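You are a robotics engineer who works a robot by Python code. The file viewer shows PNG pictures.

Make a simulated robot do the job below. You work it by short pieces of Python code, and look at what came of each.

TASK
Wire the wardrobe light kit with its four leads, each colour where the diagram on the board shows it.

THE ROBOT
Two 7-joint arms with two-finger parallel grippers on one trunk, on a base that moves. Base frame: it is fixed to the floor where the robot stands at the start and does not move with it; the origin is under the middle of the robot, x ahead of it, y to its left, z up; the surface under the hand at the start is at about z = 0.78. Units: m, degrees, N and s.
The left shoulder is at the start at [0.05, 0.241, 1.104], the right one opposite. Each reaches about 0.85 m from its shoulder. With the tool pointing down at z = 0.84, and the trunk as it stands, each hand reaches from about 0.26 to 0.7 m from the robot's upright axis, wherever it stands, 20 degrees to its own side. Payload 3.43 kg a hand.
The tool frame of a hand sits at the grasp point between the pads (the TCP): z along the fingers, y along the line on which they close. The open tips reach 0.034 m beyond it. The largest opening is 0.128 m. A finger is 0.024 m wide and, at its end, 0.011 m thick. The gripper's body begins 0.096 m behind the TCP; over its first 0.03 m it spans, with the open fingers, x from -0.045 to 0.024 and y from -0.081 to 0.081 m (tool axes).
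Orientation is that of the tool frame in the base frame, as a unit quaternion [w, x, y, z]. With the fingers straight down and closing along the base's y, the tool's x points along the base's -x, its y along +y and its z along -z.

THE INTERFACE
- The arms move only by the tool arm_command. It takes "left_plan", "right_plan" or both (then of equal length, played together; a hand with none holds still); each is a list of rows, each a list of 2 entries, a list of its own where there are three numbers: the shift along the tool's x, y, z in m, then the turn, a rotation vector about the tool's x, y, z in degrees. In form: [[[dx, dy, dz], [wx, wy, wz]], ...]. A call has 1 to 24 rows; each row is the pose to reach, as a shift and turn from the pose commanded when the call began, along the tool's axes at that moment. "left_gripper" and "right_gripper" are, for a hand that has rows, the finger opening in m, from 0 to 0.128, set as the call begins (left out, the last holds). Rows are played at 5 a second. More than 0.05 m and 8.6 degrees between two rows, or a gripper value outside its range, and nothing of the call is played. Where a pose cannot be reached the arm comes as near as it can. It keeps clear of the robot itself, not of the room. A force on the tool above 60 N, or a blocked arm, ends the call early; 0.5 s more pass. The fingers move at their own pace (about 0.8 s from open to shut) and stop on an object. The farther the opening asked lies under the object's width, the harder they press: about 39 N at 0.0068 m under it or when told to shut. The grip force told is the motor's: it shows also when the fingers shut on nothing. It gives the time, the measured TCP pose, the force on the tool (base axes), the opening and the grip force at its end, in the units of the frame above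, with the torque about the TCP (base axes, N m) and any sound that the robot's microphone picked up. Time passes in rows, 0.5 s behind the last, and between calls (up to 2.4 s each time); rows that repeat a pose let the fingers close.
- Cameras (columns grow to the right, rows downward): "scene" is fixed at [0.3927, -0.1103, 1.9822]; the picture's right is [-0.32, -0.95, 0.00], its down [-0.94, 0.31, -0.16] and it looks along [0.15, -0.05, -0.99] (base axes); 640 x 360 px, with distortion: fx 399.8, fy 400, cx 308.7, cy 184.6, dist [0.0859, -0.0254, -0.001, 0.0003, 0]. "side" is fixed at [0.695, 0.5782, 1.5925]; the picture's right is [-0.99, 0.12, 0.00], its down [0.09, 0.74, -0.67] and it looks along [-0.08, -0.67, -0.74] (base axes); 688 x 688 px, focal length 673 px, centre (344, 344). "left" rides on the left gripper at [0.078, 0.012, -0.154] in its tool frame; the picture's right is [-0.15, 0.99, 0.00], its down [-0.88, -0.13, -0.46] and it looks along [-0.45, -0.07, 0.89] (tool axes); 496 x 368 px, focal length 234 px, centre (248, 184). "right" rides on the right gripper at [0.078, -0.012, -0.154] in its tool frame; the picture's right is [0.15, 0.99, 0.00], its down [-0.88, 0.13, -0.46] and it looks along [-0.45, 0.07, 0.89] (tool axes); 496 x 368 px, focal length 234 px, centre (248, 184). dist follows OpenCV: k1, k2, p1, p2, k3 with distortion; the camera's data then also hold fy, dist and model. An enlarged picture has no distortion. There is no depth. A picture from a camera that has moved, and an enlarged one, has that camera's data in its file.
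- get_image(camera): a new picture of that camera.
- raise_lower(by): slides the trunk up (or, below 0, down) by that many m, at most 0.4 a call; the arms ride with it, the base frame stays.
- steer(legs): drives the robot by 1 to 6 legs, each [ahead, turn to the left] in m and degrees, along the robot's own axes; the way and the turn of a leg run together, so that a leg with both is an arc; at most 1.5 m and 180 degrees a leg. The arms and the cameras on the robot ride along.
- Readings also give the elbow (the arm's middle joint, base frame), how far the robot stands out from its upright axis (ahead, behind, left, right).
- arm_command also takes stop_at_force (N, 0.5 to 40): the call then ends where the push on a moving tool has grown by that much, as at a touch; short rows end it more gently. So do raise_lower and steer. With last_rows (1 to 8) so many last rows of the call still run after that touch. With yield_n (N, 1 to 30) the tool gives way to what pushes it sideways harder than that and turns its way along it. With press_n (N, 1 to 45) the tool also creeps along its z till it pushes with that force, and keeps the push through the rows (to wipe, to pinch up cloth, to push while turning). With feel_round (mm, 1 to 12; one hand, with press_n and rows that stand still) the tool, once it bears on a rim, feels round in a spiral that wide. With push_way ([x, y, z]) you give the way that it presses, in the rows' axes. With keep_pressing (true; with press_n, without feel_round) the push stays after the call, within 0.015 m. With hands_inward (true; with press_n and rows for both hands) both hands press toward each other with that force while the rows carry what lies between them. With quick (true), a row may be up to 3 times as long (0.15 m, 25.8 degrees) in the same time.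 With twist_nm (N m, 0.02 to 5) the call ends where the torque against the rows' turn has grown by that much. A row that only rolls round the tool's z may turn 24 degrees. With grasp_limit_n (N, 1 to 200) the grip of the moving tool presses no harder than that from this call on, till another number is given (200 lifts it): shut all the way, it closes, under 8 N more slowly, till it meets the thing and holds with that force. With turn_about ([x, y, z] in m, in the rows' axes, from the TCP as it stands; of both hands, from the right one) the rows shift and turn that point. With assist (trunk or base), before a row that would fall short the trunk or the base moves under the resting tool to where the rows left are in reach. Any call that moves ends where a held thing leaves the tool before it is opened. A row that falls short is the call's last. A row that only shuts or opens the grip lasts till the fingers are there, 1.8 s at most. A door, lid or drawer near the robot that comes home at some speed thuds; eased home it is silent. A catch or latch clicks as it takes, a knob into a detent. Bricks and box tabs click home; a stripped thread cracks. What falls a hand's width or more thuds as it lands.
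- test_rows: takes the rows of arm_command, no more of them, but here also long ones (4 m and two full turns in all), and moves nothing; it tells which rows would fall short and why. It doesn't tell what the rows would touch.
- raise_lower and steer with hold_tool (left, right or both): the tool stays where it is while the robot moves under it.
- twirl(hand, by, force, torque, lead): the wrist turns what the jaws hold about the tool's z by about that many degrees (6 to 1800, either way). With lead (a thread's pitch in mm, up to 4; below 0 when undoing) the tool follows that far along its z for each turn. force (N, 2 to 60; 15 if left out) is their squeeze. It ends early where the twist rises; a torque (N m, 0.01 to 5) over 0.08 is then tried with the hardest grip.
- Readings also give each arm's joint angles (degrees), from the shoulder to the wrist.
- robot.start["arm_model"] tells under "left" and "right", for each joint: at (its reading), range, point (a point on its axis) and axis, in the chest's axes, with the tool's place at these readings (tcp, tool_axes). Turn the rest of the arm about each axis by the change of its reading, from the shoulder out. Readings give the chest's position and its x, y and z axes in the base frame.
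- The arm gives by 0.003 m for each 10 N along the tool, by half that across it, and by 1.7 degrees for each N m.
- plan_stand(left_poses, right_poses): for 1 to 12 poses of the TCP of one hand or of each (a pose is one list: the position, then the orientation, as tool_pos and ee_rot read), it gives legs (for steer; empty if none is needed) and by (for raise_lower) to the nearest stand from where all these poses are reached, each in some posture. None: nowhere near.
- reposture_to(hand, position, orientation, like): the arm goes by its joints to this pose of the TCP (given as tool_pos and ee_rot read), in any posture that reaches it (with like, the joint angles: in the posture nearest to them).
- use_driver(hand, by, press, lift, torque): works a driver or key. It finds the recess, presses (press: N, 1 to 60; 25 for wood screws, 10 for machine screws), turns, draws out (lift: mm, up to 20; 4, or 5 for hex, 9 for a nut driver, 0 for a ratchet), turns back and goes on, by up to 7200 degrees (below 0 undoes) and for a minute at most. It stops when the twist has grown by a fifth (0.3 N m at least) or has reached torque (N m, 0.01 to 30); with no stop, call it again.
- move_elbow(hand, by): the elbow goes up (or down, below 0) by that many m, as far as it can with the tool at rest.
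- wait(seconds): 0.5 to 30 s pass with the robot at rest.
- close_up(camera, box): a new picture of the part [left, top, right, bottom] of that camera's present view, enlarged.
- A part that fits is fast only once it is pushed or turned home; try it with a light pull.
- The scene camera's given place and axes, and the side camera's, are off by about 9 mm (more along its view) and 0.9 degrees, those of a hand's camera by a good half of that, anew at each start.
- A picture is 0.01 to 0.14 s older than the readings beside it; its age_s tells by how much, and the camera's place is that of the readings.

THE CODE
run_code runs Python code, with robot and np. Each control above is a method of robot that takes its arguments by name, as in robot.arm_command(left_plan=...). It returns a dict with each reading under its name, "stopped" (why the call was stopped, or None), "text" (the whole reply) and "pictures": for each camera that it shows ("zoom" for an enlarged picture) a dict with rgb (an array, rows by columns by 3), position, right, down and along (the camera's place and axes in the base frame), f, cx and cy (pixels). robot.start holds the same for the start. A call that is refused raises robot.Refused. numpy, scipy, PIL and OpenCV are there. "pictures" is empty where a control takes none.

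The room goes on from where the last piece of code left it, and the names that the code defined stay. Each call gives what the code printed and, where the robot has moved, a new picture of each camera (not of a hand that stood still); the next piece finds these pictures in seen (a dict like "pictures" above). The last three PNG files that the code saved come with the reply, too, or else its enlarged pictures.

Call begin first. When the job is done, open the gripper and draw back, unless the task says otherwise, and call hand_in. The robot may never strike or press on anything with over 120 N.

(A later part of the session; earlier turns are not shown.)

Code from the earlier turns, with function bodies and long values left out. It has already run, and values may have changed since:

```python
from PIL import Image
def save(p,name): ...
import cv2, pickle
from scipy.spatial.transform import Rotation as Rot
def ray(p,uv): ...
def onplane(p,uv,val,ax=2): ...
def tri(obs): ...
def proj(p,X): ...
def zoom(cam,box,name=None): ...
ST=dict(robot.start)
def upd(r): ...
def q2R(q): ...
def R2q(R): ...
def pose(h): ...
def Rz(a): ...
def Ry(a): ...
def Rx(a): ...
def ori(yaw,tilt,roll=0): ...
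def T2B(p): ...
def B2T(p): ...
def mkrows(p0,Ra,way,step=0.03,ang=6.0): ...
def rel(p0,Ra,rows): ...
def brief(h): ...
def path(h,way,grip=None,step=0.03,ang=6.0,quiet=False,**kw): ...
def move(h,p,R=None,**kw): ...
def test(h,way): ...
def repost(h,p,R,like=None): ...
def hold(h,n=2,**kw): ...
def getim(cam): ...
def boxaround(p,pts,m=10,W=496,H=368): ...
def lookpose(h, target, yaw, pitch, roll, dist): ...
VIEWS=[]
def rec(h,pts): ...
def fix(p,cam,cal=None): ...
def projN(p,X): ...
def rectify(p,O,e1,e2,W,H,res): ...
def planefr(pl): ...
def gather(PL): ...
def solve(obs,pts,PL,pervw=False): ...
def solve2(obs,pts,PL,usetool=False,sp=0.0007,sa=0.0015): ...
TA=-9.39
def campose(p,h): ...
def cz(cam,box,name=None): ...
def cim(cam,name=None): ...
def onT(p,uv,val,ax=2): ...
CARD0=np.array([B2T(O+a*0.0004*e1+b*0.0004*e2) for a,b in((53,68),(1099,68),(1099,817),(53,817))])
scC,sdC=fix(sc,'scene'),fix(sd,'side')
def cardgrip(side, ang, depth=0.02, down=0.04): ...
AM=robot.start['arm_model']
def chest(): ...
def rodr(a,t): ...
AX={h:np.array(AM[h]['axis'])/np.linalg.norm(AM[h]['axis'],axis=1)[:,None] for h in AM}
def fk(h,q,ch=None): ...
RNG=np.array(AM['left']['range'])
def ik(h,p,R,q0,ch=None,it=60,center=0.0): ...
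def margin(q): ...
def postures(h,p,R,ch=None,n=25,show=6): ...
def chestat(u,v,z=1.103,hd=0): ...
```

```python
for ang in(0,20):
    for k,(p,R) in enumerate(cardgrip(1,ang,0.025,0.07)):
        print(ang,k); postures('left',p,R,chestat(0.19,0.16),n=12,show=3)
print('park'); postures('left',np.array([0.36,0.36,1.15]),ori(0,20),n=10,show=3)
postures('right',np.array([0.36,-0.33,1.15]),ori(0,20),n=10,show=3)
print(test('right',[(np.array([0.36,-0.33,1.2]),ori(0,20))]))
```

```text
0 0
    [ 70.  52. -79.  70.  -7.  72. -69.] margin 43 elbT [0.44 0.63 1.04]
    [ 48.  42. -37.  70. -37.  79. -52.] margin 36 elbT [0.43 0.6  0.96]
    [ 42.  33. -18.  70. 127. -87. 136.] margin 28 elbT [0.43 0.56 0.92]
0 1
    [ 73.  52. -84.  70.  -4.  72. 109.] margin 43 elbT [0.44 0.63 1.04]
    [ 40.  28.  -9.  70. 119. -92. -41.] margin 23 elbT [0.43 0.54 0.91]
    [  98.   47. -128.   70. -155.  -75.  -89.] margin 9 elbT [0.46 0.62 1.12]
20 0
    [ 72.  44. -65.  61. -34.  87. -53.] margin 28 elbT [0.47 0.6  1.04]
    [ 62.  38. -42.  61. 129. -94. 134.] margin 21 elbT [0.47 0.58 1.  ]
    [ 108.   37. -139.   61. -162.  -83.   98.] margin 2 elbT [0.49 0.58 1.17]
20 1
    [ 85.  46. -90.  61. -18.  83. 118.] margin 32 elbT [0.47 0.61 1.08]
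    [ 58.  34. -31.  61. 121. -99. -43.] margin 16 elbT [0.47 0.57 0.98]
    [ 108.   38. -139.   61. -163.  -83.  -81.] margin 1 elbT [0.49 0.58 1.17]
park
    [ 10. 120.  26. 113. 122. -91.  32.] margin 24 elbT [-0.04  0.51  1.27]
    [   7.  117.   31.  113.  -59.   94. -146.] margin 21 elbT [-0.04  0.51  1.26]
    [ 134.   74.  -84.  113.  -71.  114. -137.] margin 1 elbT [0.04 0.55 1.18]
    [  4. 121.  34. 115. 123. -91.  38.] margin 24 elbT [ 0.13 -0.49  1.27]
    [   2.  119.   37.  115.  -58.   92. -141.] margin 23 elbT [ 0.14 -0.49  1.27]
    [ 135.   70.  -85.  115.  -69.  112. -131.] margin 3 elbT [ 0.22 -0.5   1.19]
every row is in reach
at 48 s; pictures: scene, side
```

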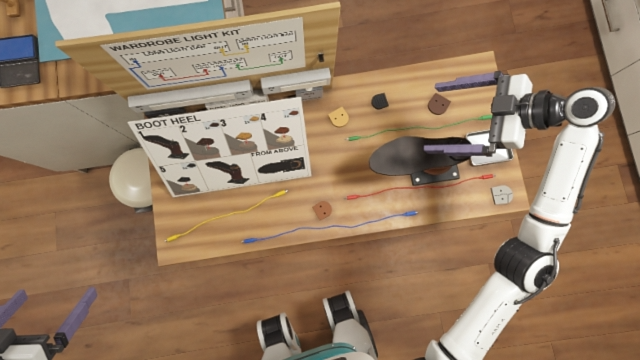

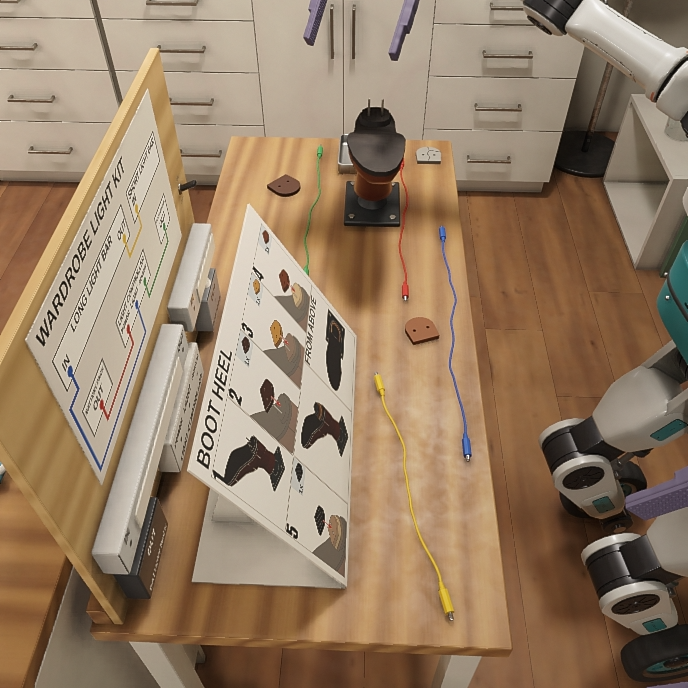

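```python
move('right',np.array([0.38,-0.33,1.2]),ori(10,25))
def basepose():
    x,y,hd=ST['robot x, y, heading']; t=B2T([x,y,0]); return t[0],t[1],hd-TA
def drive(legs,**kw):
    r=upd(robot.steer(legs=legs,**kw)); print('steer',r['stopped'],'base T',np.round(basepose(),3),ST['stands out']); return r
def goto(u,v,hd,back=False,**kw):
    u0,v0,h0=basepose(); d=np.hypot(u-u0,v-v0); a=np.degrees(np.arctan2(v-v0,u-u0))
    if back: a=(a+360)%360-180; d=-d
    return drive([[0,float(a-h0)],[float(d),0],[0,float(hd-a)]],**kw)
r=goto(0.16,0.16,0); print(r['text'])
```

```text
t=50.4 right T[ 0.4276 -0.262   1.2012] F[ 0.8382 -0.1655 -0.8   ] tq[0.02, -0.02, 0.03] w=0.1282 gf=0.0 elbT[ 0.2381 -0.4841  1.2017] j=[129.5, 65.8, -72.5, 105.8, 108.6, -114.7, 36.9] err 0.0023 0.4
steer None base T [0.163 0.164 0.59 ] [0.492, 0.28, 0.603, 0.582]
t: 55.9
left_tool_pos: [0.6868, 0.484, 1.1454]
left_ee_rot: [0.299, 0.207, 0.929, -0.07]
left_contact_force: [0.1, -0.6, -0.5]
left_torque: [-0.04, 0.03, 0.0]
left_grip_width: 0.128
left_finger_force: 0.0
left_joint angles: [128.6, 82.5, -86.8, 102.4, -78.4, 93.5, -172.5]
left_elbow: [0.3652, 0.6615, 1.1408]
right_tool_pos: [0.5123, -0.2474, 1.2031]
right_ee_rot: [0.217, -0.014, 0.976, 0.001]
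right_contact_force: [-0.1, 1.4, -1.3]
right_torque: [0.01, 0.03, 0.03]
right_grip_width: 0.1282
right_finger_force: 0.0
right_joint angles: [129.3, 65.7, -72.4, 105.4, 108.7, -114.8, 36.5]
right_elbow: [0.2686, -0.4003, 1.2008]
trunk travel left (down, up): [-0.276, 0.125]
robot x, y, heading: [0.1877, 0.1356, -8.8]
stands out: [0.492, 0.28, 0.603, 0.582]
chest position: [0.1865, 0.1344, 1.1059]
chest axes: [[0.9885, -0.151, 0.0], [0.151, 0.9885, -0.0003], [0.0001, 0.0003, 1.0]]
at 56 s; pictures: scene, right, left, side
```

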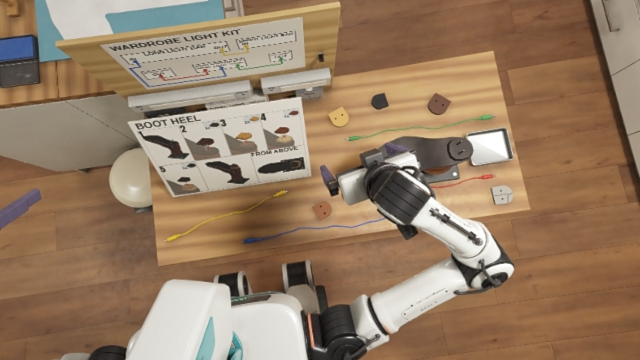

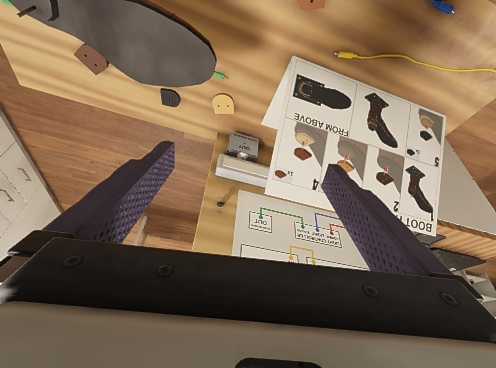

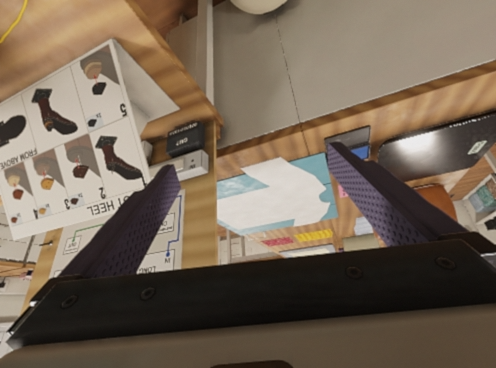

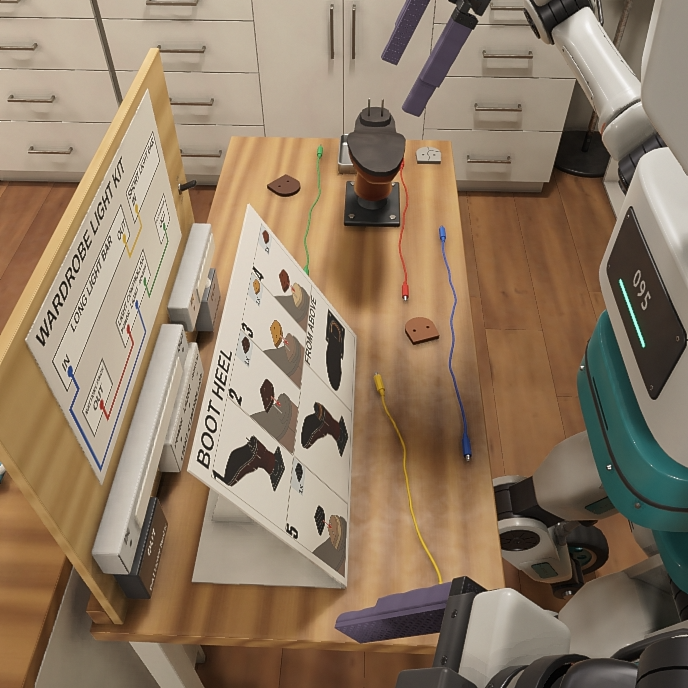

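```python
pg,Rg=cardgrip(1,0,0.03,0.08)[0]
pre=pg+T2B([-0.03,0.13,0.03])
print(B2T(pg),B2T(pre))
qs=postures('left',pre,Rg,n=12,show=3)
q0=np.array(ST['left_joint angles']); q1,e=ik('left',pre,Rg,[70,52,-79,70,-7,72,-69]); print(q1,e)
for s in np.linspace(0,1,7):
    p,R,P,A=fk('left',q0+(q1-q0)*s); print(B2T(p),B2T(P[5]),B2T(P[3]))
print(test('left',[(pre,Rg)]))
```

```text
[0.7181 0.3199 0.9762] [0.6881 0.4499 1.0062]
    [ 72.  55. -77.  53.  -7.  93. -68.] margin 22 elbT [0.39 0.65 1.05]
    [ 60.  51. -52.  53. -23.  95. -60.] margin 20 elbT [0.39 0.64 1.02]
    [  50.   40.  -17.   53.  132. -103.  131.] margin 12 elbT [0.4  0.6  0.97]
[ 72.5292  54.8011 -78.3491  52.802   -6.8136  93.2402 -68.2065] 1.6788335539940765e-05
[0.5997 0.5898 1.1455] [0.4679 0.6296 1.3372] [0.2518 0.7101 1.1442]
[0.6098 0.5541 1.1121] [0.5228 0.6431 1.3126] [0.2784 0.7046 1.1484]
[0.6185 0.5194 1.0866] [0.5745 0.655  1.2746] [0.3066 0.6972 1.1445]
[0.6292 0.4889 1.0672] [0.6199 0.6654 1.2236] [0.3343 0.6879 1.1323]
[0.6445 0.4655 1.0505] [0.6559 0.674  1.1605] [0.3592 0.6767 1.112 ]
[0.6647 0.452  1.0317] [0.6796 0.6809 1.0871] [0.3793 0.6638 1.0845]
[0.6881 0.4499 1.0062] [0.6881 0.6859 1.0062] [0.393  0.6491 1.0511]
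every row is in reach
at 56 s; pictures: scene, side
```

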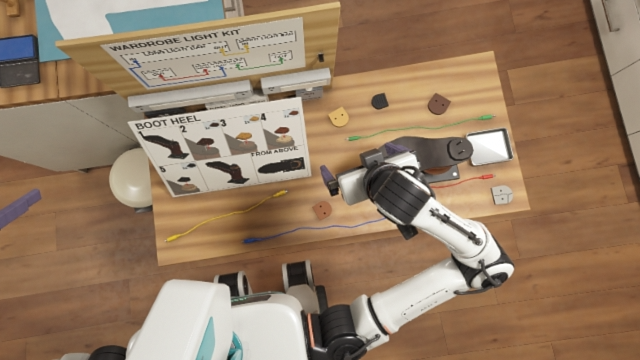

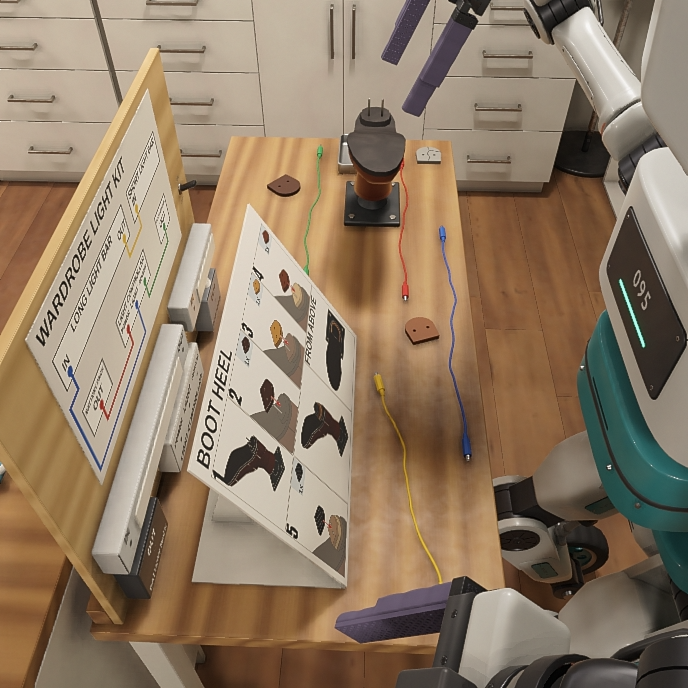

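```python
move('left',pre,Rg,grip=0.05)
move('left',pg+T2B([0,0.085,0]),Rg)
cz('left',[150,60,380,260],'a.png')
```

```text
t=64.7 left T[0.6871 0.4494 1.0042] F[-1.1187 -0.5904  0.5   ] tq[0.02, -0.04, -0.01] w=0.0501 gf=0.1 elbT[0.4021 0.6475 1.0872] j=[82.4, 54.7, -101.0, 52.3, 6.1, 93.3, -76.4] err 0.0023 0.2
t=65.8 left T[0.718  0.4062 0.9759] F[-0.0816  0.4933  0.5   ] tq[0.04, -0.01, -0.05] w=0.0501 gf=0.0 elbT[0.4324 0.6142 1.065 ] j=[78.6, 45.5, -99.5, 45.0, 6.5, 91.6, -78.1] err 0.0013 0.1
at 66 s; pictures: scene, left, side, a.png
```

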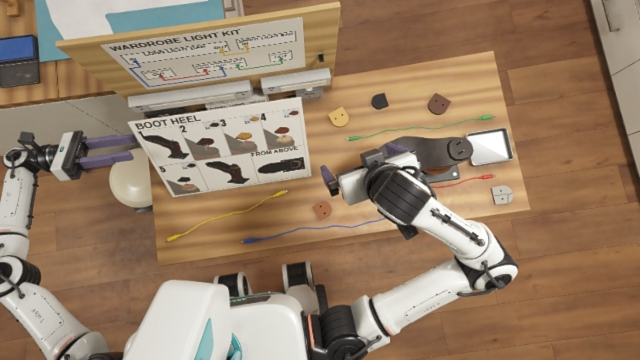

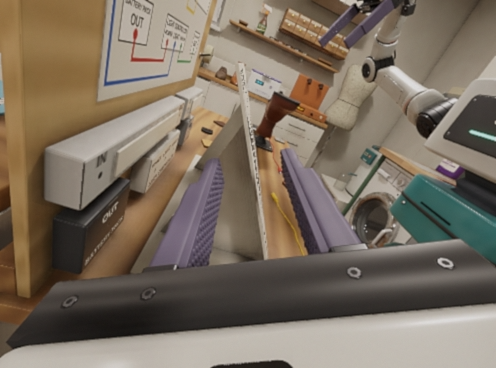

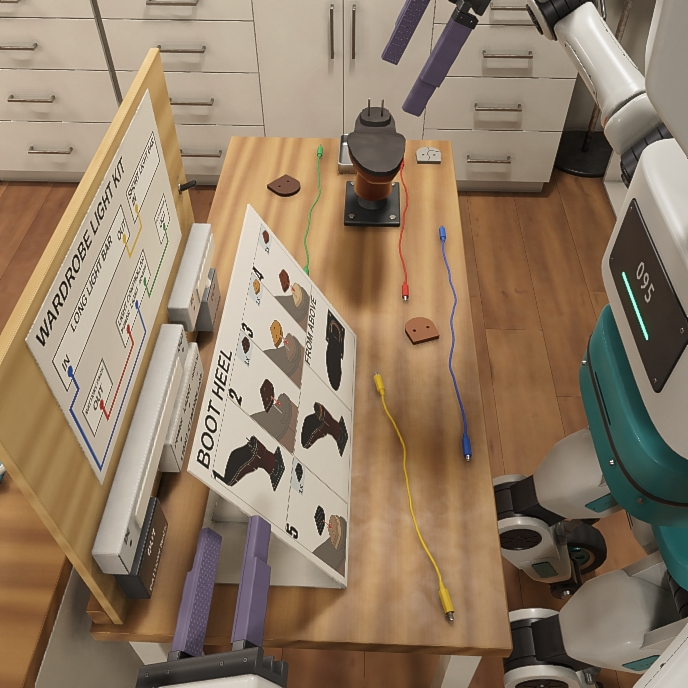

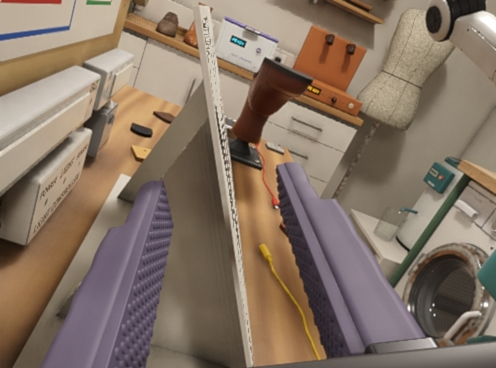

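```python
r=move('left',pg,Rg,step=0.01,stop_at_force=5)
if not r['stopped']:
    r=hold('left',4,left_gripper=0.0); print(brief('left'))
    r=hold('left',4); print(brief('left'))
    p,R=pose('left')
    r=move('left',p+T2B([-0.012,0,0.0]),R,step=0.002,stop_at_force=10); print(r['text'])
```

```text
t=69.7 left T[0.7181 0.3205 0.9775] F[ 0.1639 -0.3783  0.1   ] tq[0.02, -0.01, -0.01] w=0.0501 gf=0.1 elbT[0.4401 0.6106 1.0729] j=[81.6, 44.3, -102.8, 59.9, 9.1, 76.0, -79.8] err 0.0014 0.1
t=71.0 left T[0.7182 0.3206 0.9777] F[1.2344 1.1164 0.2   ] tq[0.04, 0.03, 0.05] w=0.0025 gf=38.4 elbT[0.4402 0.609  1.0784] j=[81.6, 44.3, -102.7, 60.0, 9.1, 75.8, -79.8]
t=71.9 left T[0.7182 0.3206 0.9777] F[-0.0163  0.0987 -0.6   ] tq[0.01, 0.04, 0.06] w=0.0025 gf=38.9 elbT[0.4402 0.609  1.0784] j=[81.6, 44.4, -102.7, 60.0, 9.1, 75.8, -79.8]
t=73.6 left T[0.7058 0.3187 0.977 ] F[ 2.4657 -0.2004  1.6   ] tq[0.41, 0.04, 0.12] w=0.0025 gf=38.7 elbT[0.43   0.6241 1.0756] j=[81.6, 47.0, -102.6, 64.8, 8.7, 73.5, -80.3] err 0.0020 0.1
t: 73.6
left_tool_pos: [0.7483, 0.1993, 0.977]
left_ee_rot: [0.638, 0.582, -0.402, 0.303]
left_contact_force: [2.4, -0.6, 1.6]
left_torque: [0.41, 0.04, 0.12]
left_grip_width: 0.0025
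left_finger_force: 38.7
left_joint angles: [81.6, 47.0, -102.6, 64.8, 8.7, 73.5, -80.3]
left_elbow: [0.5261, 0.5456, 1.0756]
right_tool_pos: [0.5099, -0.249, 1.2023]
right_ee_rot: [0.217, -0.013, 0.976, 0.001]
right_contact_force: [0.8, 0.4, -1.3]
right_torque: [0.03, 0.04, -0.03]
right_grip_width: 0.1282
right_finger_force: 0.0
right_joint angles: [128.5, 66.8, -72.5, 107.0, 108.5, -113.9, 36.8]
right_elbow: [0.2598, -0.4015, 1.208]
left joints allow a turn about the tool's z of: [100.0, -270.0]
trunk travel left (down, up): [-0.287, 0.114]
robot x, y, heading: [0.1877, 0.1356, -8.8]
stands out: [0.616, 0.28, 0.519, 0.585]
chest position: [0.1861, 0.134, 1.1124]
chest axes: [[0.9885, -0.1514, -0.0001], [0.1514, 0.9885, 0.0001], [0.0001, -0.0001, 1.0]]
at 74 s; pictures: scene, left, side
```

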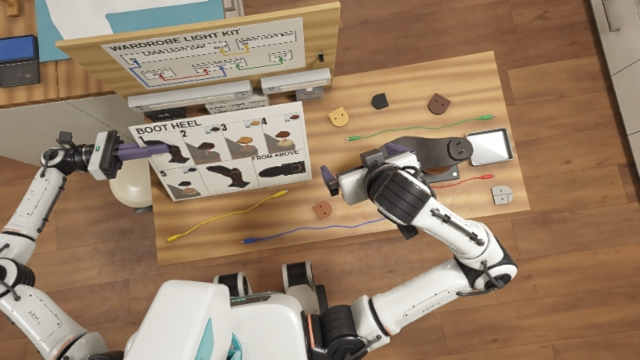

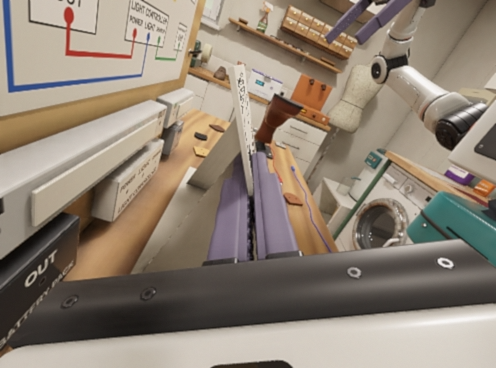

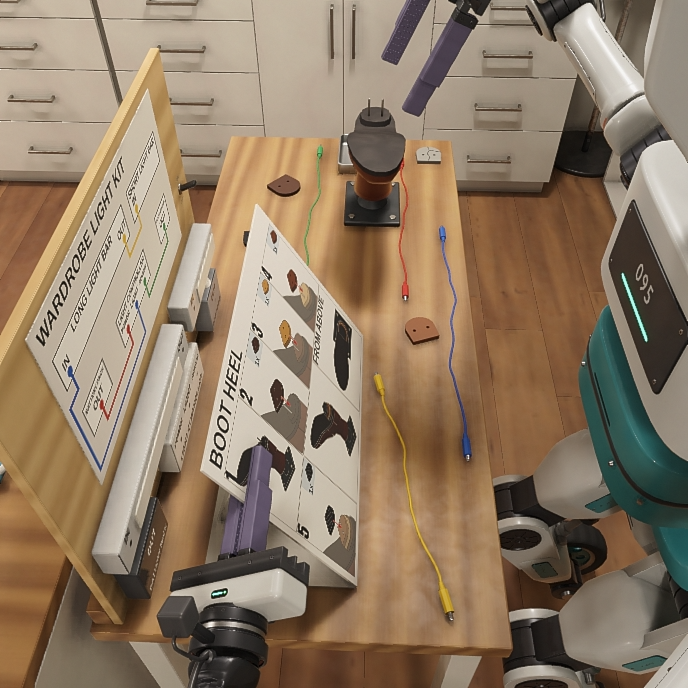

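```python
p,R=pose('left'); pcard_rest=p.copy()
r=move('left',p+[0,0,0.012],Rg,step=0.002,stop_at_force=20)
r=upd(robot.wait(seconds=2)); print(brief('left'), B2T(ST['left_torque']))
a=cz('side',[150,420,400,640],'a.png')
b=cz('right',[230,40,460,240],'b.png')
```

```text
t=75.5 left T[0.7066 0.3211 0.9877] F[-0.5096  0.0171 -2.7   ] tq[0.44, -0.15, -0.06] w=0.0025 gf=39.0 elbT[0.4268 0.6204 1.0815] j=[82.8, 47.6, -102.3, 65.7, 8.2, 73.3, -78.8] err 0.0028 0.2
t=77.5 left T[0.7068 0.321  0.9875] F[-0.3123  0.0497 -3.    ] tq[0.48, -0.12, -0.02] w=0.0025 gf=38.7 elbT[0.4276 0.6218 1.0805] j=[82.7, 47.6, -102.2, 65.7, 8.3, 73.4, -78.8] [ 0.4931 -0.0401 -0.02  ]
at 78 s; pictures: scene, left, side, a.png, b.png
```

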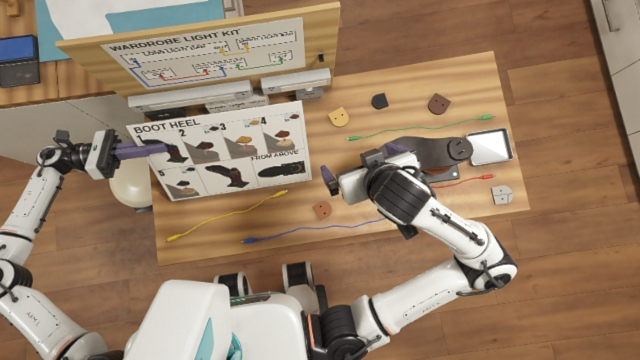

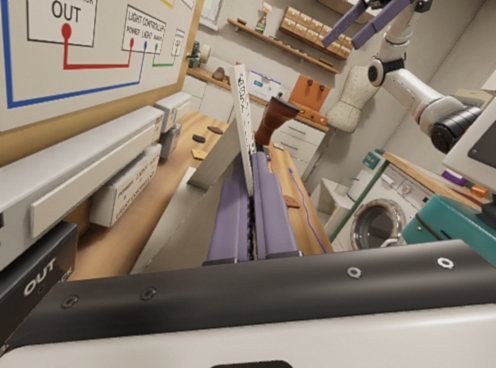

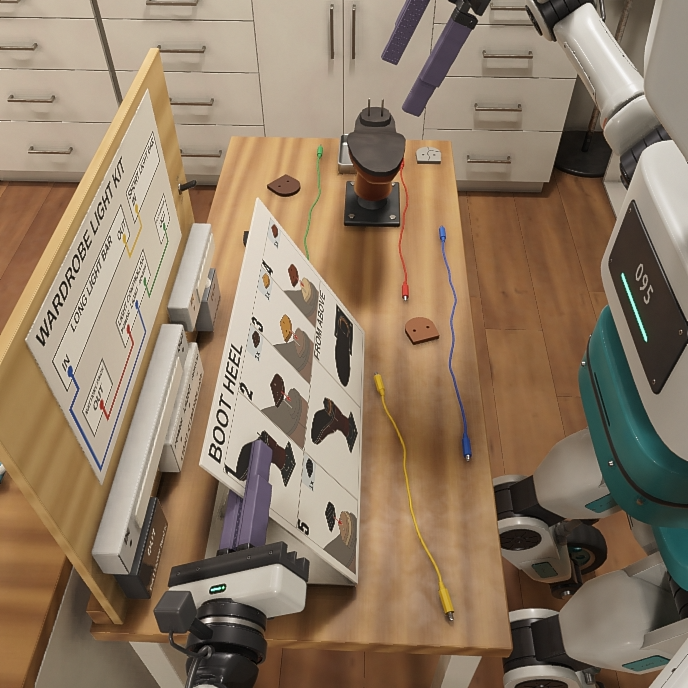

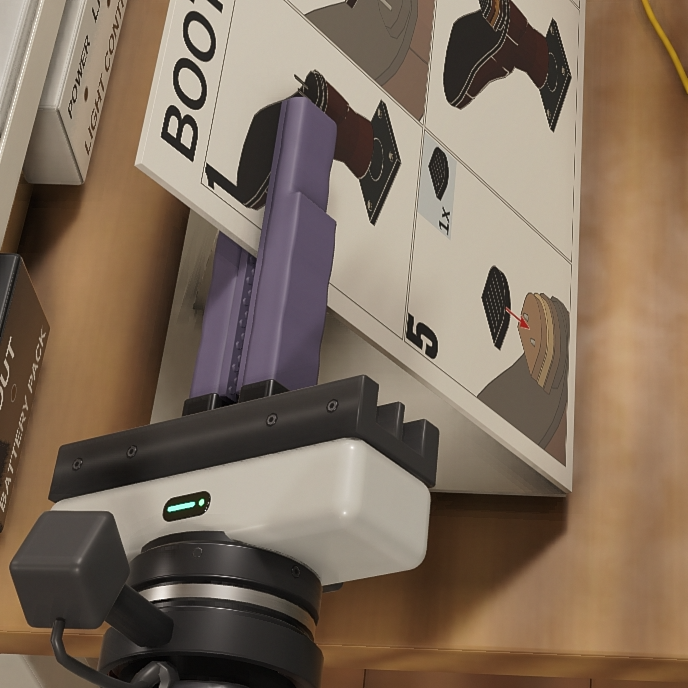

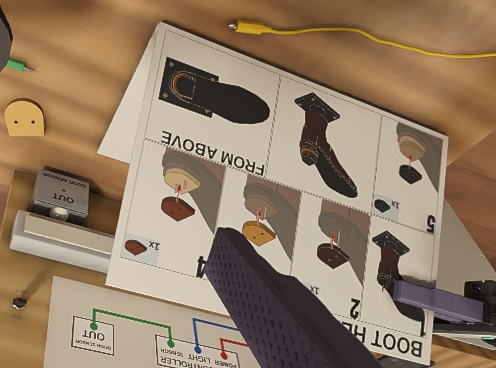

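```python
def greyz(cam,box):
    return cv2.cvtColor(np.asarray(zoom(cam,box)['rgb']).astype(np.uint8),cv2.COLOR_RGB2GRAY)
def shift(a,b,c,s=25,w=20):
    x,y=c; m=cv2.matchTemplate(b[y-w-s:y+w+s+1,x-w-s:x+w+s+1],a[y-w:y+w+1,x-w:x+w+1],cv2.TM_CCOEFF_NORMED)
    _,mv,_,(mx,my)=cv2.minMaxLoc(m)
    dx=0.5*(m[my,mx-1]-m[my,mx+1])/(m[my,mx-1]-2*mv+m[my,mx+1]); dy=0.5*(m[my-1,mx]-m[my+1,mx])/(m[my-1,mx]-2*mv+m[my+1,mx])
    return round(mx-s+dx,2),round(my-s+dy,2),round(mv,3)
bx=[220,180,400,360]
g0=greyz('side',bx); gl0=greyz('left',[190,50,300,132])
for i in range(2):
    upd(robot.wait(seconds=30)); g1=greyz('side',bx); print(ST['left_contact_force'],ST['left_torque'],shift(g0,g1,(215,190)),shift(g0,g1,(470,590)))
gl1=greyz('left',[190,50,300,132])
Image.fromarray(np.hstack([g0,g1])).save('a.png'); Image.fromarray(np.hstack([gl0,gl1])).save('b.png')
```

```text
[1.2, -0.4, -4.1] [0.49, -0.14, 0.05] (np.float32(0.17), np.float32(0.08), 0.986) (np.float32(-0.07), np.float32(0.35), 0.836)
[-0.4, 0.4, -2.6] [0.47, -0.15, 0.03] (np.float32(0.77), np.float32(1.25), 0.983) (np.float32(1.98), np.float32(2.86), 0.672)
at 138 s; pictures: scene, side, a.png, b.png
```

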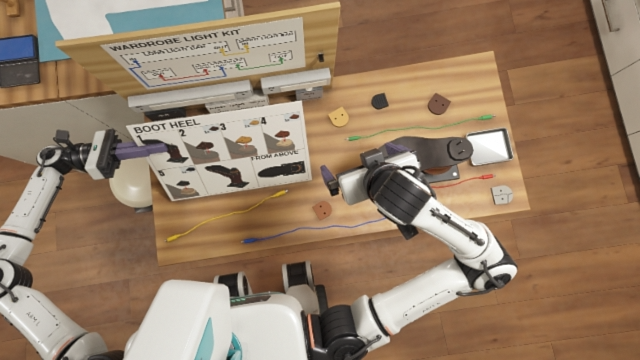

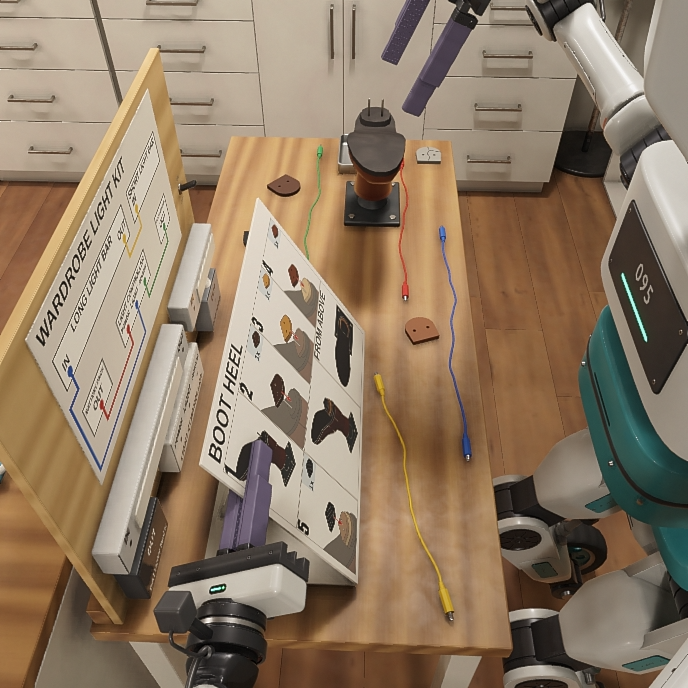

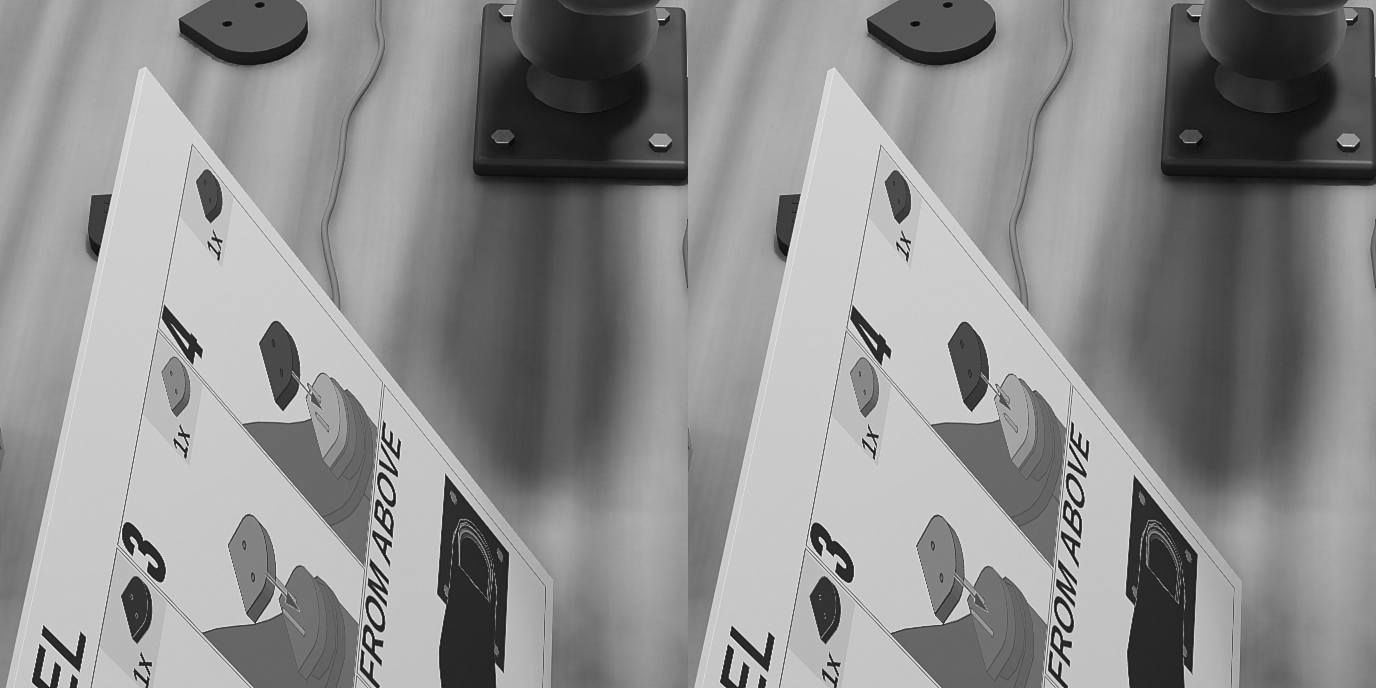

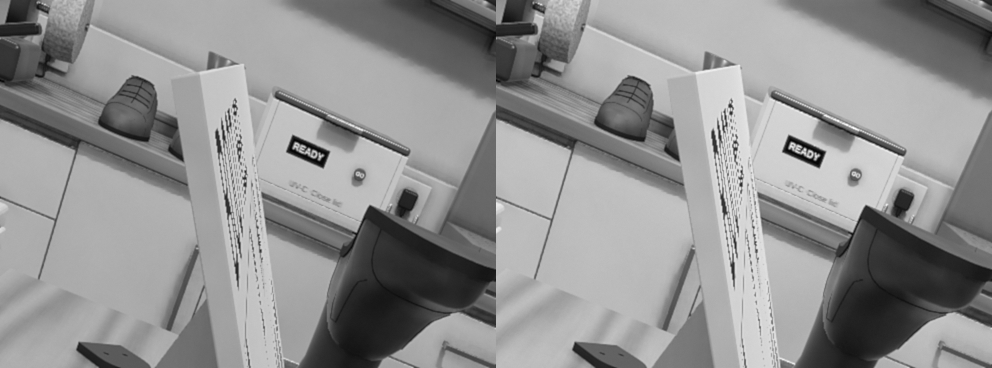

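```python
sdn=cim('side'); scn=cim('scene')
for z in(0.7,0.8,0.9): print('waist',z,onT(sdn,(577,380),z),onT(sdn,(600,470),z))
for k,uv in {'counter corner':(128,98),'counter edge':(0,110),'bin top':(135,178)}.items():
    for z in (0.6,0.8,0.9): print(k,z,onT(scn,uv,z))
lv=fix(VIEWS[0]['full'],'left')
def best(h,p,R,ch,seeds):
    b=None
    for s0 in seeds:
        q,e=ik(h,p,R,s0,ch,50,15)
        if e<1.5e-3 and (b is None or margin(q)>margin(b)): b=q
    return b
SA=[91,40,-97,90,-104,73,-120]; SB=[80,40,-77,90,65,-84,50]
for bs in[(0.16,0.16,0),(0.22,0.25,0),(0.2,0.25,15),(0.18,0.25,25),(0.18,0.3,25),(0.17,0.25,35)]:
    ch=chestat(bs[0],bs[1],1.11,bs[2]); out=[]
    for v,z in((-0.08,0.86),(0.12,0.86),(0.32,0.86),(0.365,0.945)):
        for sd_ in(SA,SB):
            q=best('right',T2B([0.83,v,z]),ori(TA,25),ch,[sd_]); out.append('--' if q is None else '%d(%d)'%(margin(q),q[3]))
    print(bs,out)
```

```text
waist 0.7 [ 0.2275 -0.0613  0.7   ] [0.2263 0.1166 0.7   ]
waist 0.8 [0.2685 0.0216 0.8   ] [0.2674 0.1797 0.8   ]
waist 0.9 [0.3094 0.1046 0.9   ] [0.3085 0.2428 0.9   ]
counter corner 0.6 [1.0167 0.5309 0.6   ]
counter corner 0.8 [0.9267 0.4467 0.8   ]
counter corner 0.9 [0.8817 0.4046 0.9   ]
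counter edge 0.6 [1.0342 0.9656 0.6   ]
counter edge 0.8 [0.9417 0.8181 0.8   ]
counter edge 0.9 [0.8954 0.7444 0.9   ]
bin top 0.6 [0.7254 0.5338 0.6   ]
bin top 0.8 [0.6777 0.4491 0.8   ]
bin top 0.9 [0.6539 0.4068 0.9   ]
(0.16, 0.16, 0) ['32(70)', '42(70)', '28(55)', '28(55)', '--', '--', '--', '--']
(0.22, 0.25, 0) ['29(86)', '43(86)', '46(85)', '37(85)', '16(56)', '16(56)', '5(41)', '5(41)']
(0.2, 0.25, 15) ['30(96)', '46(96)', '42(97)', '36(97)', '38(73)', '33(74)', '30(63)', '30(63)']
(0.18, 0.25, 25) ['29(99)', '44(99)', '40(103)', '36(103)', '39(82)', '32(82)', '34(73)', '28(73)']
(0.18, 0.3, 25) ['20(94)', '49(94)', '39(104)', '39(104)', '39(90)', '32(90)', '33(83)', '28(83)']
(0.17, 0.25, 35) ['27(101)', '38(101)', '34(109)', '34(109)', '36(92)', '30(92)', '31(84)', '26(84)']
at 138 s; pictures: none, as the robot has not moved
```

```python
zz=cz('side',[400,420,688,688],'a.png')
for z in(0.5,0.6,0.7): print(z,onT(sdn,(441,657),z),onT(sdn,(479,657),z))
print('knee front',[onT(sdn,uv,0.47) for uv in((493,500),(503,670),(497,480),(505,615))])
Rpark=Rz(70)@Rg
way=[(T2B([0.68,0.321,1.02]),Rg),(T2B([0.62,0.50,1.05]),Rg),(T2B([0.52,0.62,1.08]),Rz(35)@Rg),(T2B([0.48,0.62,1.10]),Rz(80)@Rg)]
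print(test('left',way))
q=np.array(ST['left_joint angles'])
for p,R in way:
    q,e=ik('left',p,R,q,None,40,10); print(q.round(0),round(e,4),'far corners',[B2T(p+R@Rg.T@T2B(d)).round(2) for d in([0.08,-0.39,-0.195],[-0.112,-0.39,-0.195],[0.04,-0.39,0.07])])
```

```text
0.5 [0.4609 0.3366 0.5   ] [0.4022 0.3342 0.5   ]
0.6 [0.4731 0.3681 0.6   ] [0.4198 0.366  0.6   ]
0.7 [0.4854 0.3996 0.7   ] [0.4374 0.3977 0.7   ]
knee front [array([0.3447, 0.0444, 0.47  ]), array([0.3612, 0.3426, 0.47  ]), array([0.3325, 0.0013, 0.47  ]), array([0.3478, 0.2567, 0.47  ])]
every row is in reach
[ 76.  54. -85.  77.  -3.  69. -69.] 0.0 far corners [array([ 0.76, -0.07,  0.83]), array([ 0.57, -0.07,  0.83]), array([ 0.72, -0.07,  1.09])]
[ 72.  70. -76.  67.  -5.  95. -65.] 0.0 far corners [array([0.7 , 0.11, 0.86]), array([0.51, 0.11, 0.86]), array([0.66, 0.11, 1.12])]
[ 63. 112. -81.  94.  13.  75. -77.] 0.0 far corners [array([0.81, 0.35, 0.89]), array([0.65, 0.24, 0.89]), array([0.78, 0.32, 1.15])]
[ 79. 147. -91. 137.  30.  24. -91.] 0.0 far corners [array([0.88, 0.63, 0.91]), array([0.84, 0.44, 0.91]), array([0.87, 0.59, 1.17])]
at 138 s; pictures: scene, side, a.png
```

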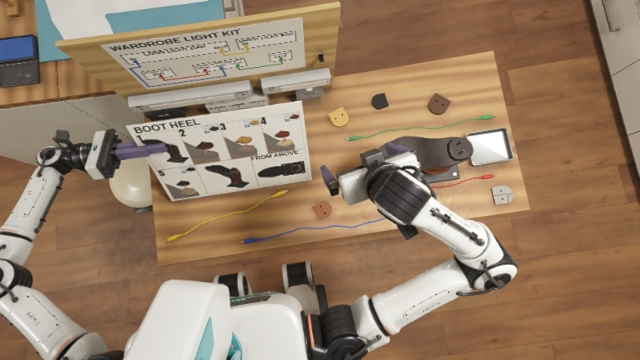

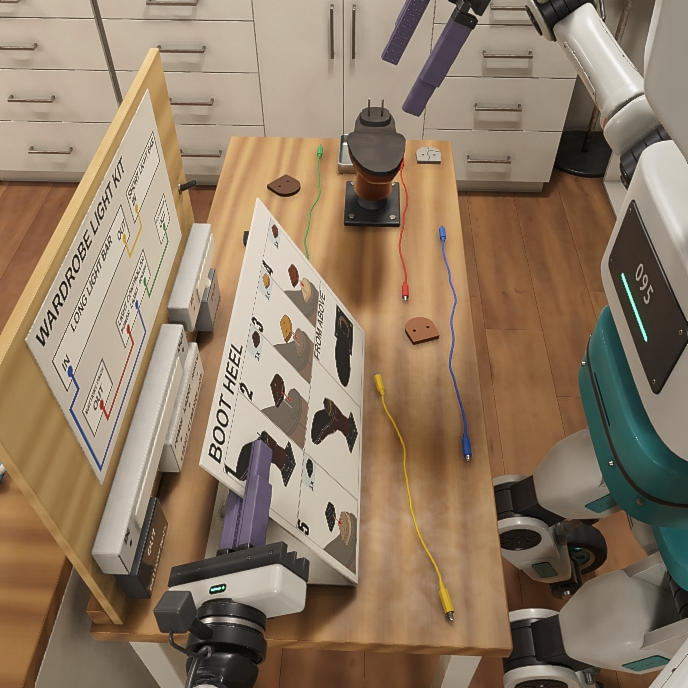

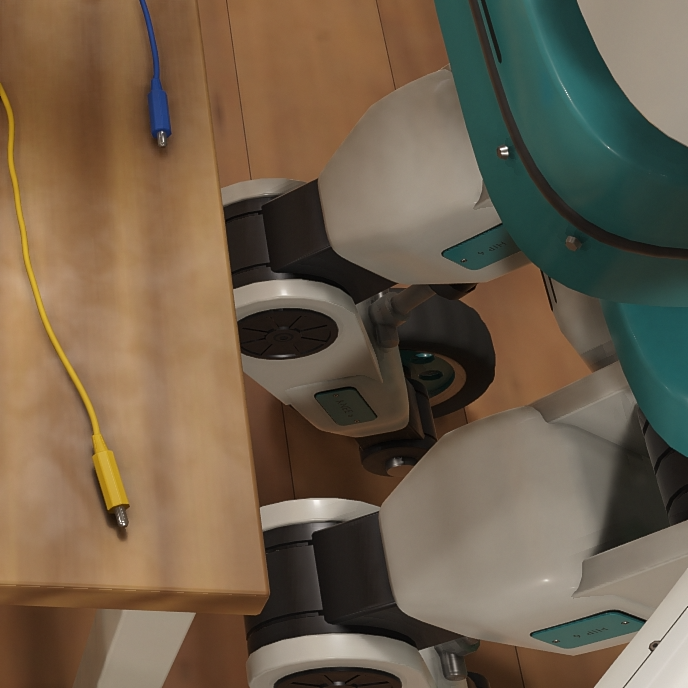

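```python
way=[(T2B([0.68,0.321,1.02]),Rg),(T2B([0.61,0.50,1.05]),Rg),(T2B([0.48,0.64,1.08]),Rz(35)@Rg)]
print(test('left',way))
r=path('left',way,step=0.015,ang=3)
print(ST['left_torque'])
gl2=greyz('left',[190,50,300,132]); Image.fromarray(np.hstack([gl0,gl2])).save('a.png')
```

```text
every row is in reach
t=144.9 left T[0.4805 0.6401 1.082 ] F[-0.8879 -0.1468 -2.    ] tq[0.48, 0.13, 0.01] w=0.0025 gf=39.1 elbT[0.0811 0.686  1.1066] j=[92.4, 117.4, -96.8, 92.8, -0.6, 80.0, -64.6] err 0.0021 0.1
[0.48, 0.13, 0.01]
at 145 s; pictures: scene, left, side, a.png
```

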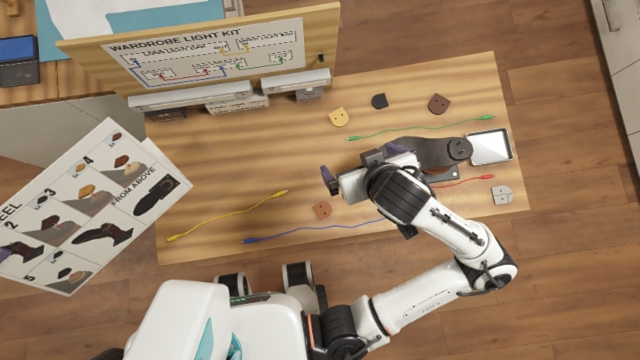

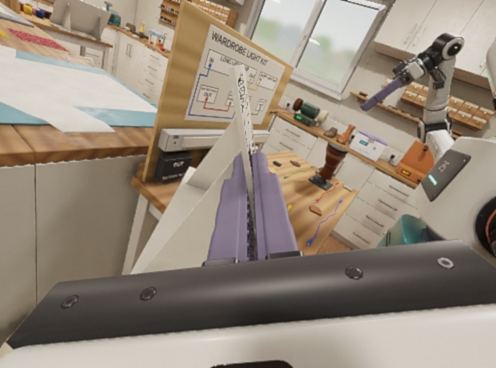

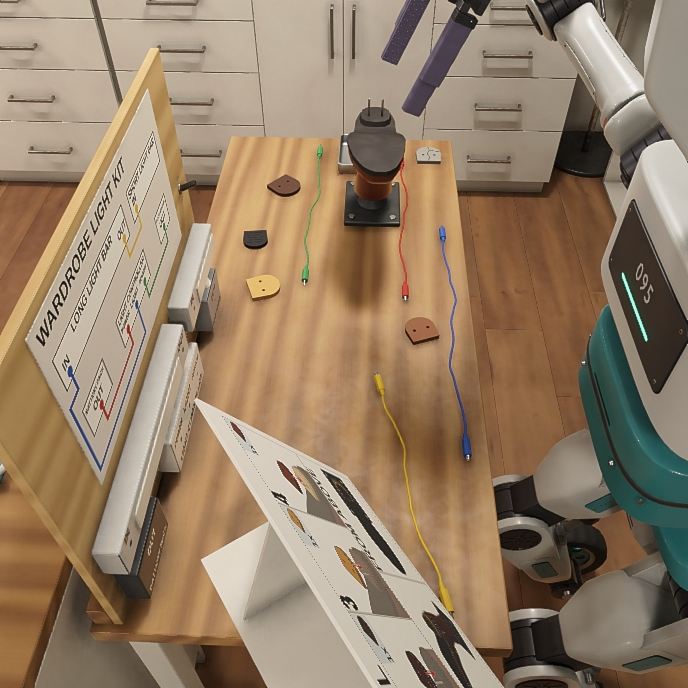

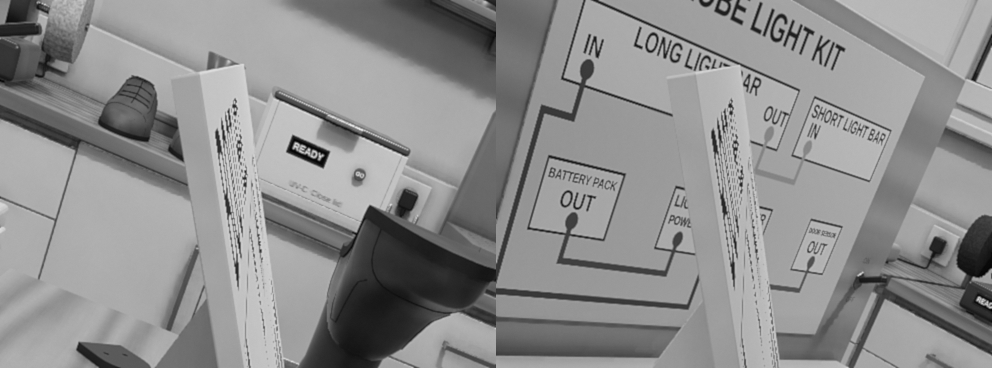

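```python
drive([[-0.2,0],[0,21.5],[0.222,0]])
print(brief('right'));print(brief('left'))
gl2=greyz('left',[190,50,300,132]); Image.fromarray(np.hstack([gl0,gl2])).save('a.png')
print(test('right',[(T2B([0.66,0.0,1.02]),ori(TA+10,35))]))
```

```text
steer None base T [ 0.163  0.243 21.99 ] [0.417, 0.28, 0.716, 0.585]
t=149.2 right T[0.6396 0.0785 1.2025] F[ 0.6246 -0.0994  0.1   ] tq[0.0, 0.0, 0.03] w=0.1282 gf=0.1 elbT[ 0.5046 -0.1787  1.2048] j=[128.6, 66.9, -72.6, 107.2, 108.5, -113.7, 36.8]
t=149.2 left T[0.2892 0.8017 1.0805] F[-0.1313  0.181  -2.9   ] tq[0.4, 0.3, 0.01] w=0.0025 gf=39.3 elbT[-0.1032  0.7021  1.1046] j=[92.4, 117.4, -97.0, 92.9, -0.6, 80.0, -64.7]
every row is in reach
at 149 s; pictures: scene, right, left, side, a.png
```

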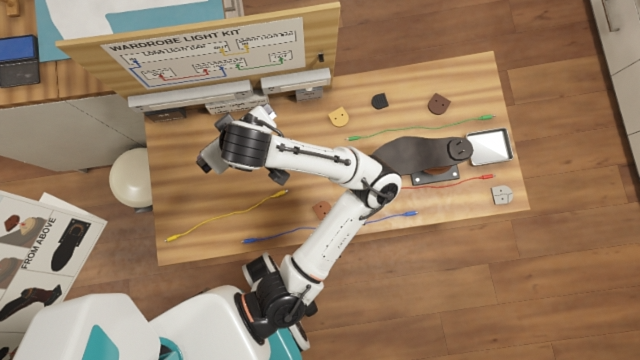

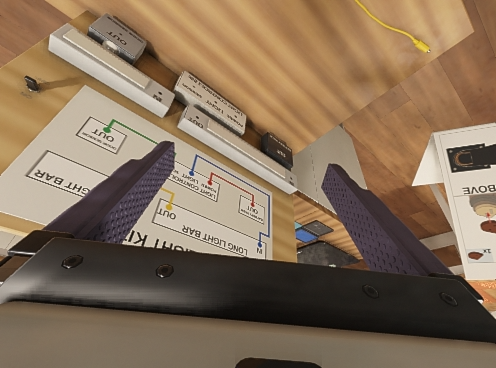

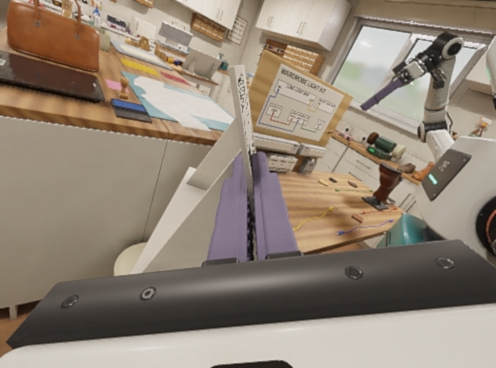

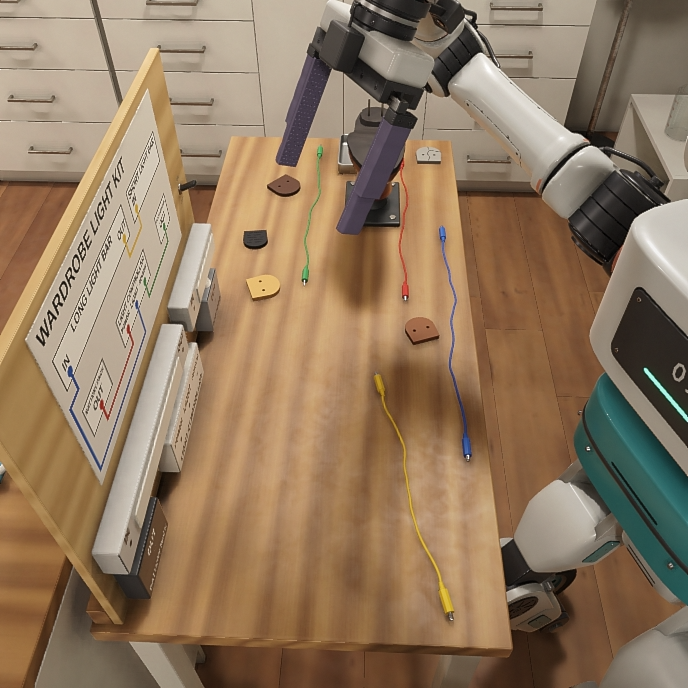

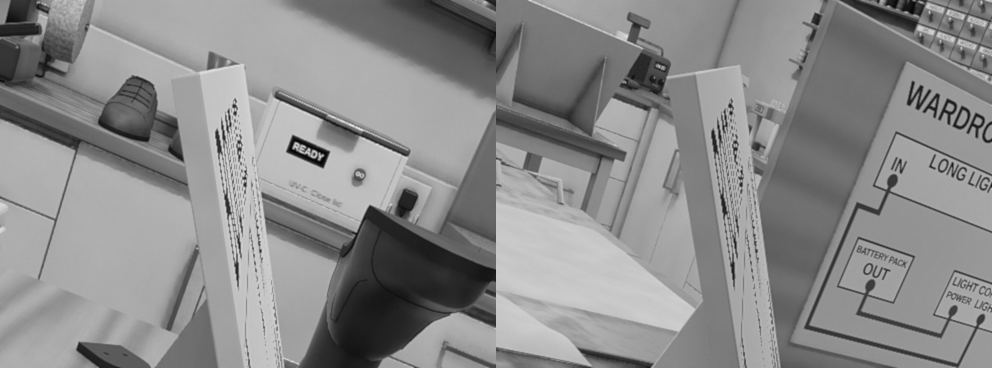

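```python
OBS={'boot':([0.52,-0.48,0.93],[0.64,-0.2,1.01]),'bootleg':([0.53,-0.5,0.78],[0.64,-0.36,0.95]),'board':([0.869,-0.173,0.78],[0.885,0.403,1.212]),'bars':([0.833,-0.155,0.895],[0.87,0.39,0.94]),'low':([0.835,-0.13,0.80],[0.87,0.36,0.875]),'switch':([0.835,-0.15,1.0],[0.87,-0.11,1.05]),'table':([0.413,-0.68,0.74],[0.91,0.413,0.782])}
def boxd(P,lo,hi): return np.linalg.norm(np.maximum(np.maximum(np.array(lo)-P,P-np.array(hi)),0),axis=-1)
def clear(h,q,ch=None,w=0.03):
    p,R,P,A=fk(h,q,ch); parts={}
    L=lambda a,b:np.linspace(a,b,12)
    parts['upper']=(L(P[1],P[3]),0.06); parts['fore']=(L(P[3],P[5]),0.055); parts['wrist']=(L(P[5],p-0.19*R[:,2]),0.055)
    g=np.array([[x,y,z] for x in(-0.045,-0.01,0.024) for y in np.linspace(-0.081,0.081,7) for z in(-0.096,-0.126,-0.17)])
    parts['body']=(p+g@R.T,0.003); parts['cam']=((p+R@np.array([0.085,-0.012,-0.165]))[None],0.03)
    out=[]
    for n,(X,r) in parts.items():
        XT=X@Rz(-TA).T
        for o,(lo,hi) in OBS.items(): out.append((round(float(boxd(XT,lo,hi).min()-r),3),n,o))
    return sorted(out)[:2]
def sim(h,way,verbose=True):
    q=np.array(ST[h+'_joint angles']); p0,Ra=pose(h); worst=(9,); mm=999; eb=0
    for p,R in mkrows(p0,Ra,way,0.03,8):
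        q,e=ik(h,p,R,q,None,15); c=clear(h,q)[0]; worst=min(worst,c); mm=min(mm,margin(q)); eb=max(eb,e)
    if verbose: print('sim end q',q.round(0),'minmargin %.0f err %.4f'%(mm,eb),'worst',worst,'end',clear(h,q))
    return worst,eb
def safe(h,way,lim=0.015,**kw):
    w,e=sim(h,way); t=test(h,way)
    if w[0]<lim or 'every row' not in t: print('NOT MOVED',t); raise RuntimeError('unsafe')
    r=path(h,way,**kw); print('   clear',clear(h,np.array(ST[h+'_joint angles']))); return r
SV=[]
socks0={'sensOUT':(0.837,-0.09,0.84),'shortIN':(0.837,0.0055,0.916),'longOUT':(0.837,0.087,0.916),'SENSOR':(0.837,0.06,0.84),'POWER':(0.837,0.16,0.84),'battOUT':(0.837,0.31,0.84),'longIN':(0.837,0.365,0.916)}
safe('right',[(T2B([0.68,0.12,1.05]),ori(TA+10,30)),(T2B([0.72,0.12,0.92]),ori(TA,45))])
p=cim('right'); save(p,'a.png')
z=cz('right',boxaround(p,[T2B([0.837,v,zz]) for v in(-0.03,0.22) for zz in(0.8,0.94)]),'b.png')
Image.open('b.png').rotate(180).resize((992,736),Image.LANCZOS).save('b.png')
```

```text
sim end q [  94.   69. -101.  136.   41.  -85.   94.] minmargin 5 err 0.0000 worst (0.052, 'upper', 'boot') end [(0.052, 'upper', 'boot'), (0.057, 'fore', 'boot')]
t=151.9 right T[0.7206 0.1223 0.9224] F[-0.3946 -0.0653 -0.7   ] tq[-0.03, 0.01, 0.0] w=0.1282 gf=0.1 elbT[ 0.5261 -0.1761  1.1193] j=[92.0, 69.2, -98.8, 135.9, 40.2, -85.4, 92.9] err 0.0034 0.3
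   clear [(0.05, 'upper', 'boot'), (0.055, 'fore', 'boot')]
at 152 s; pictures: scene, right, side, a.png, b.png
```

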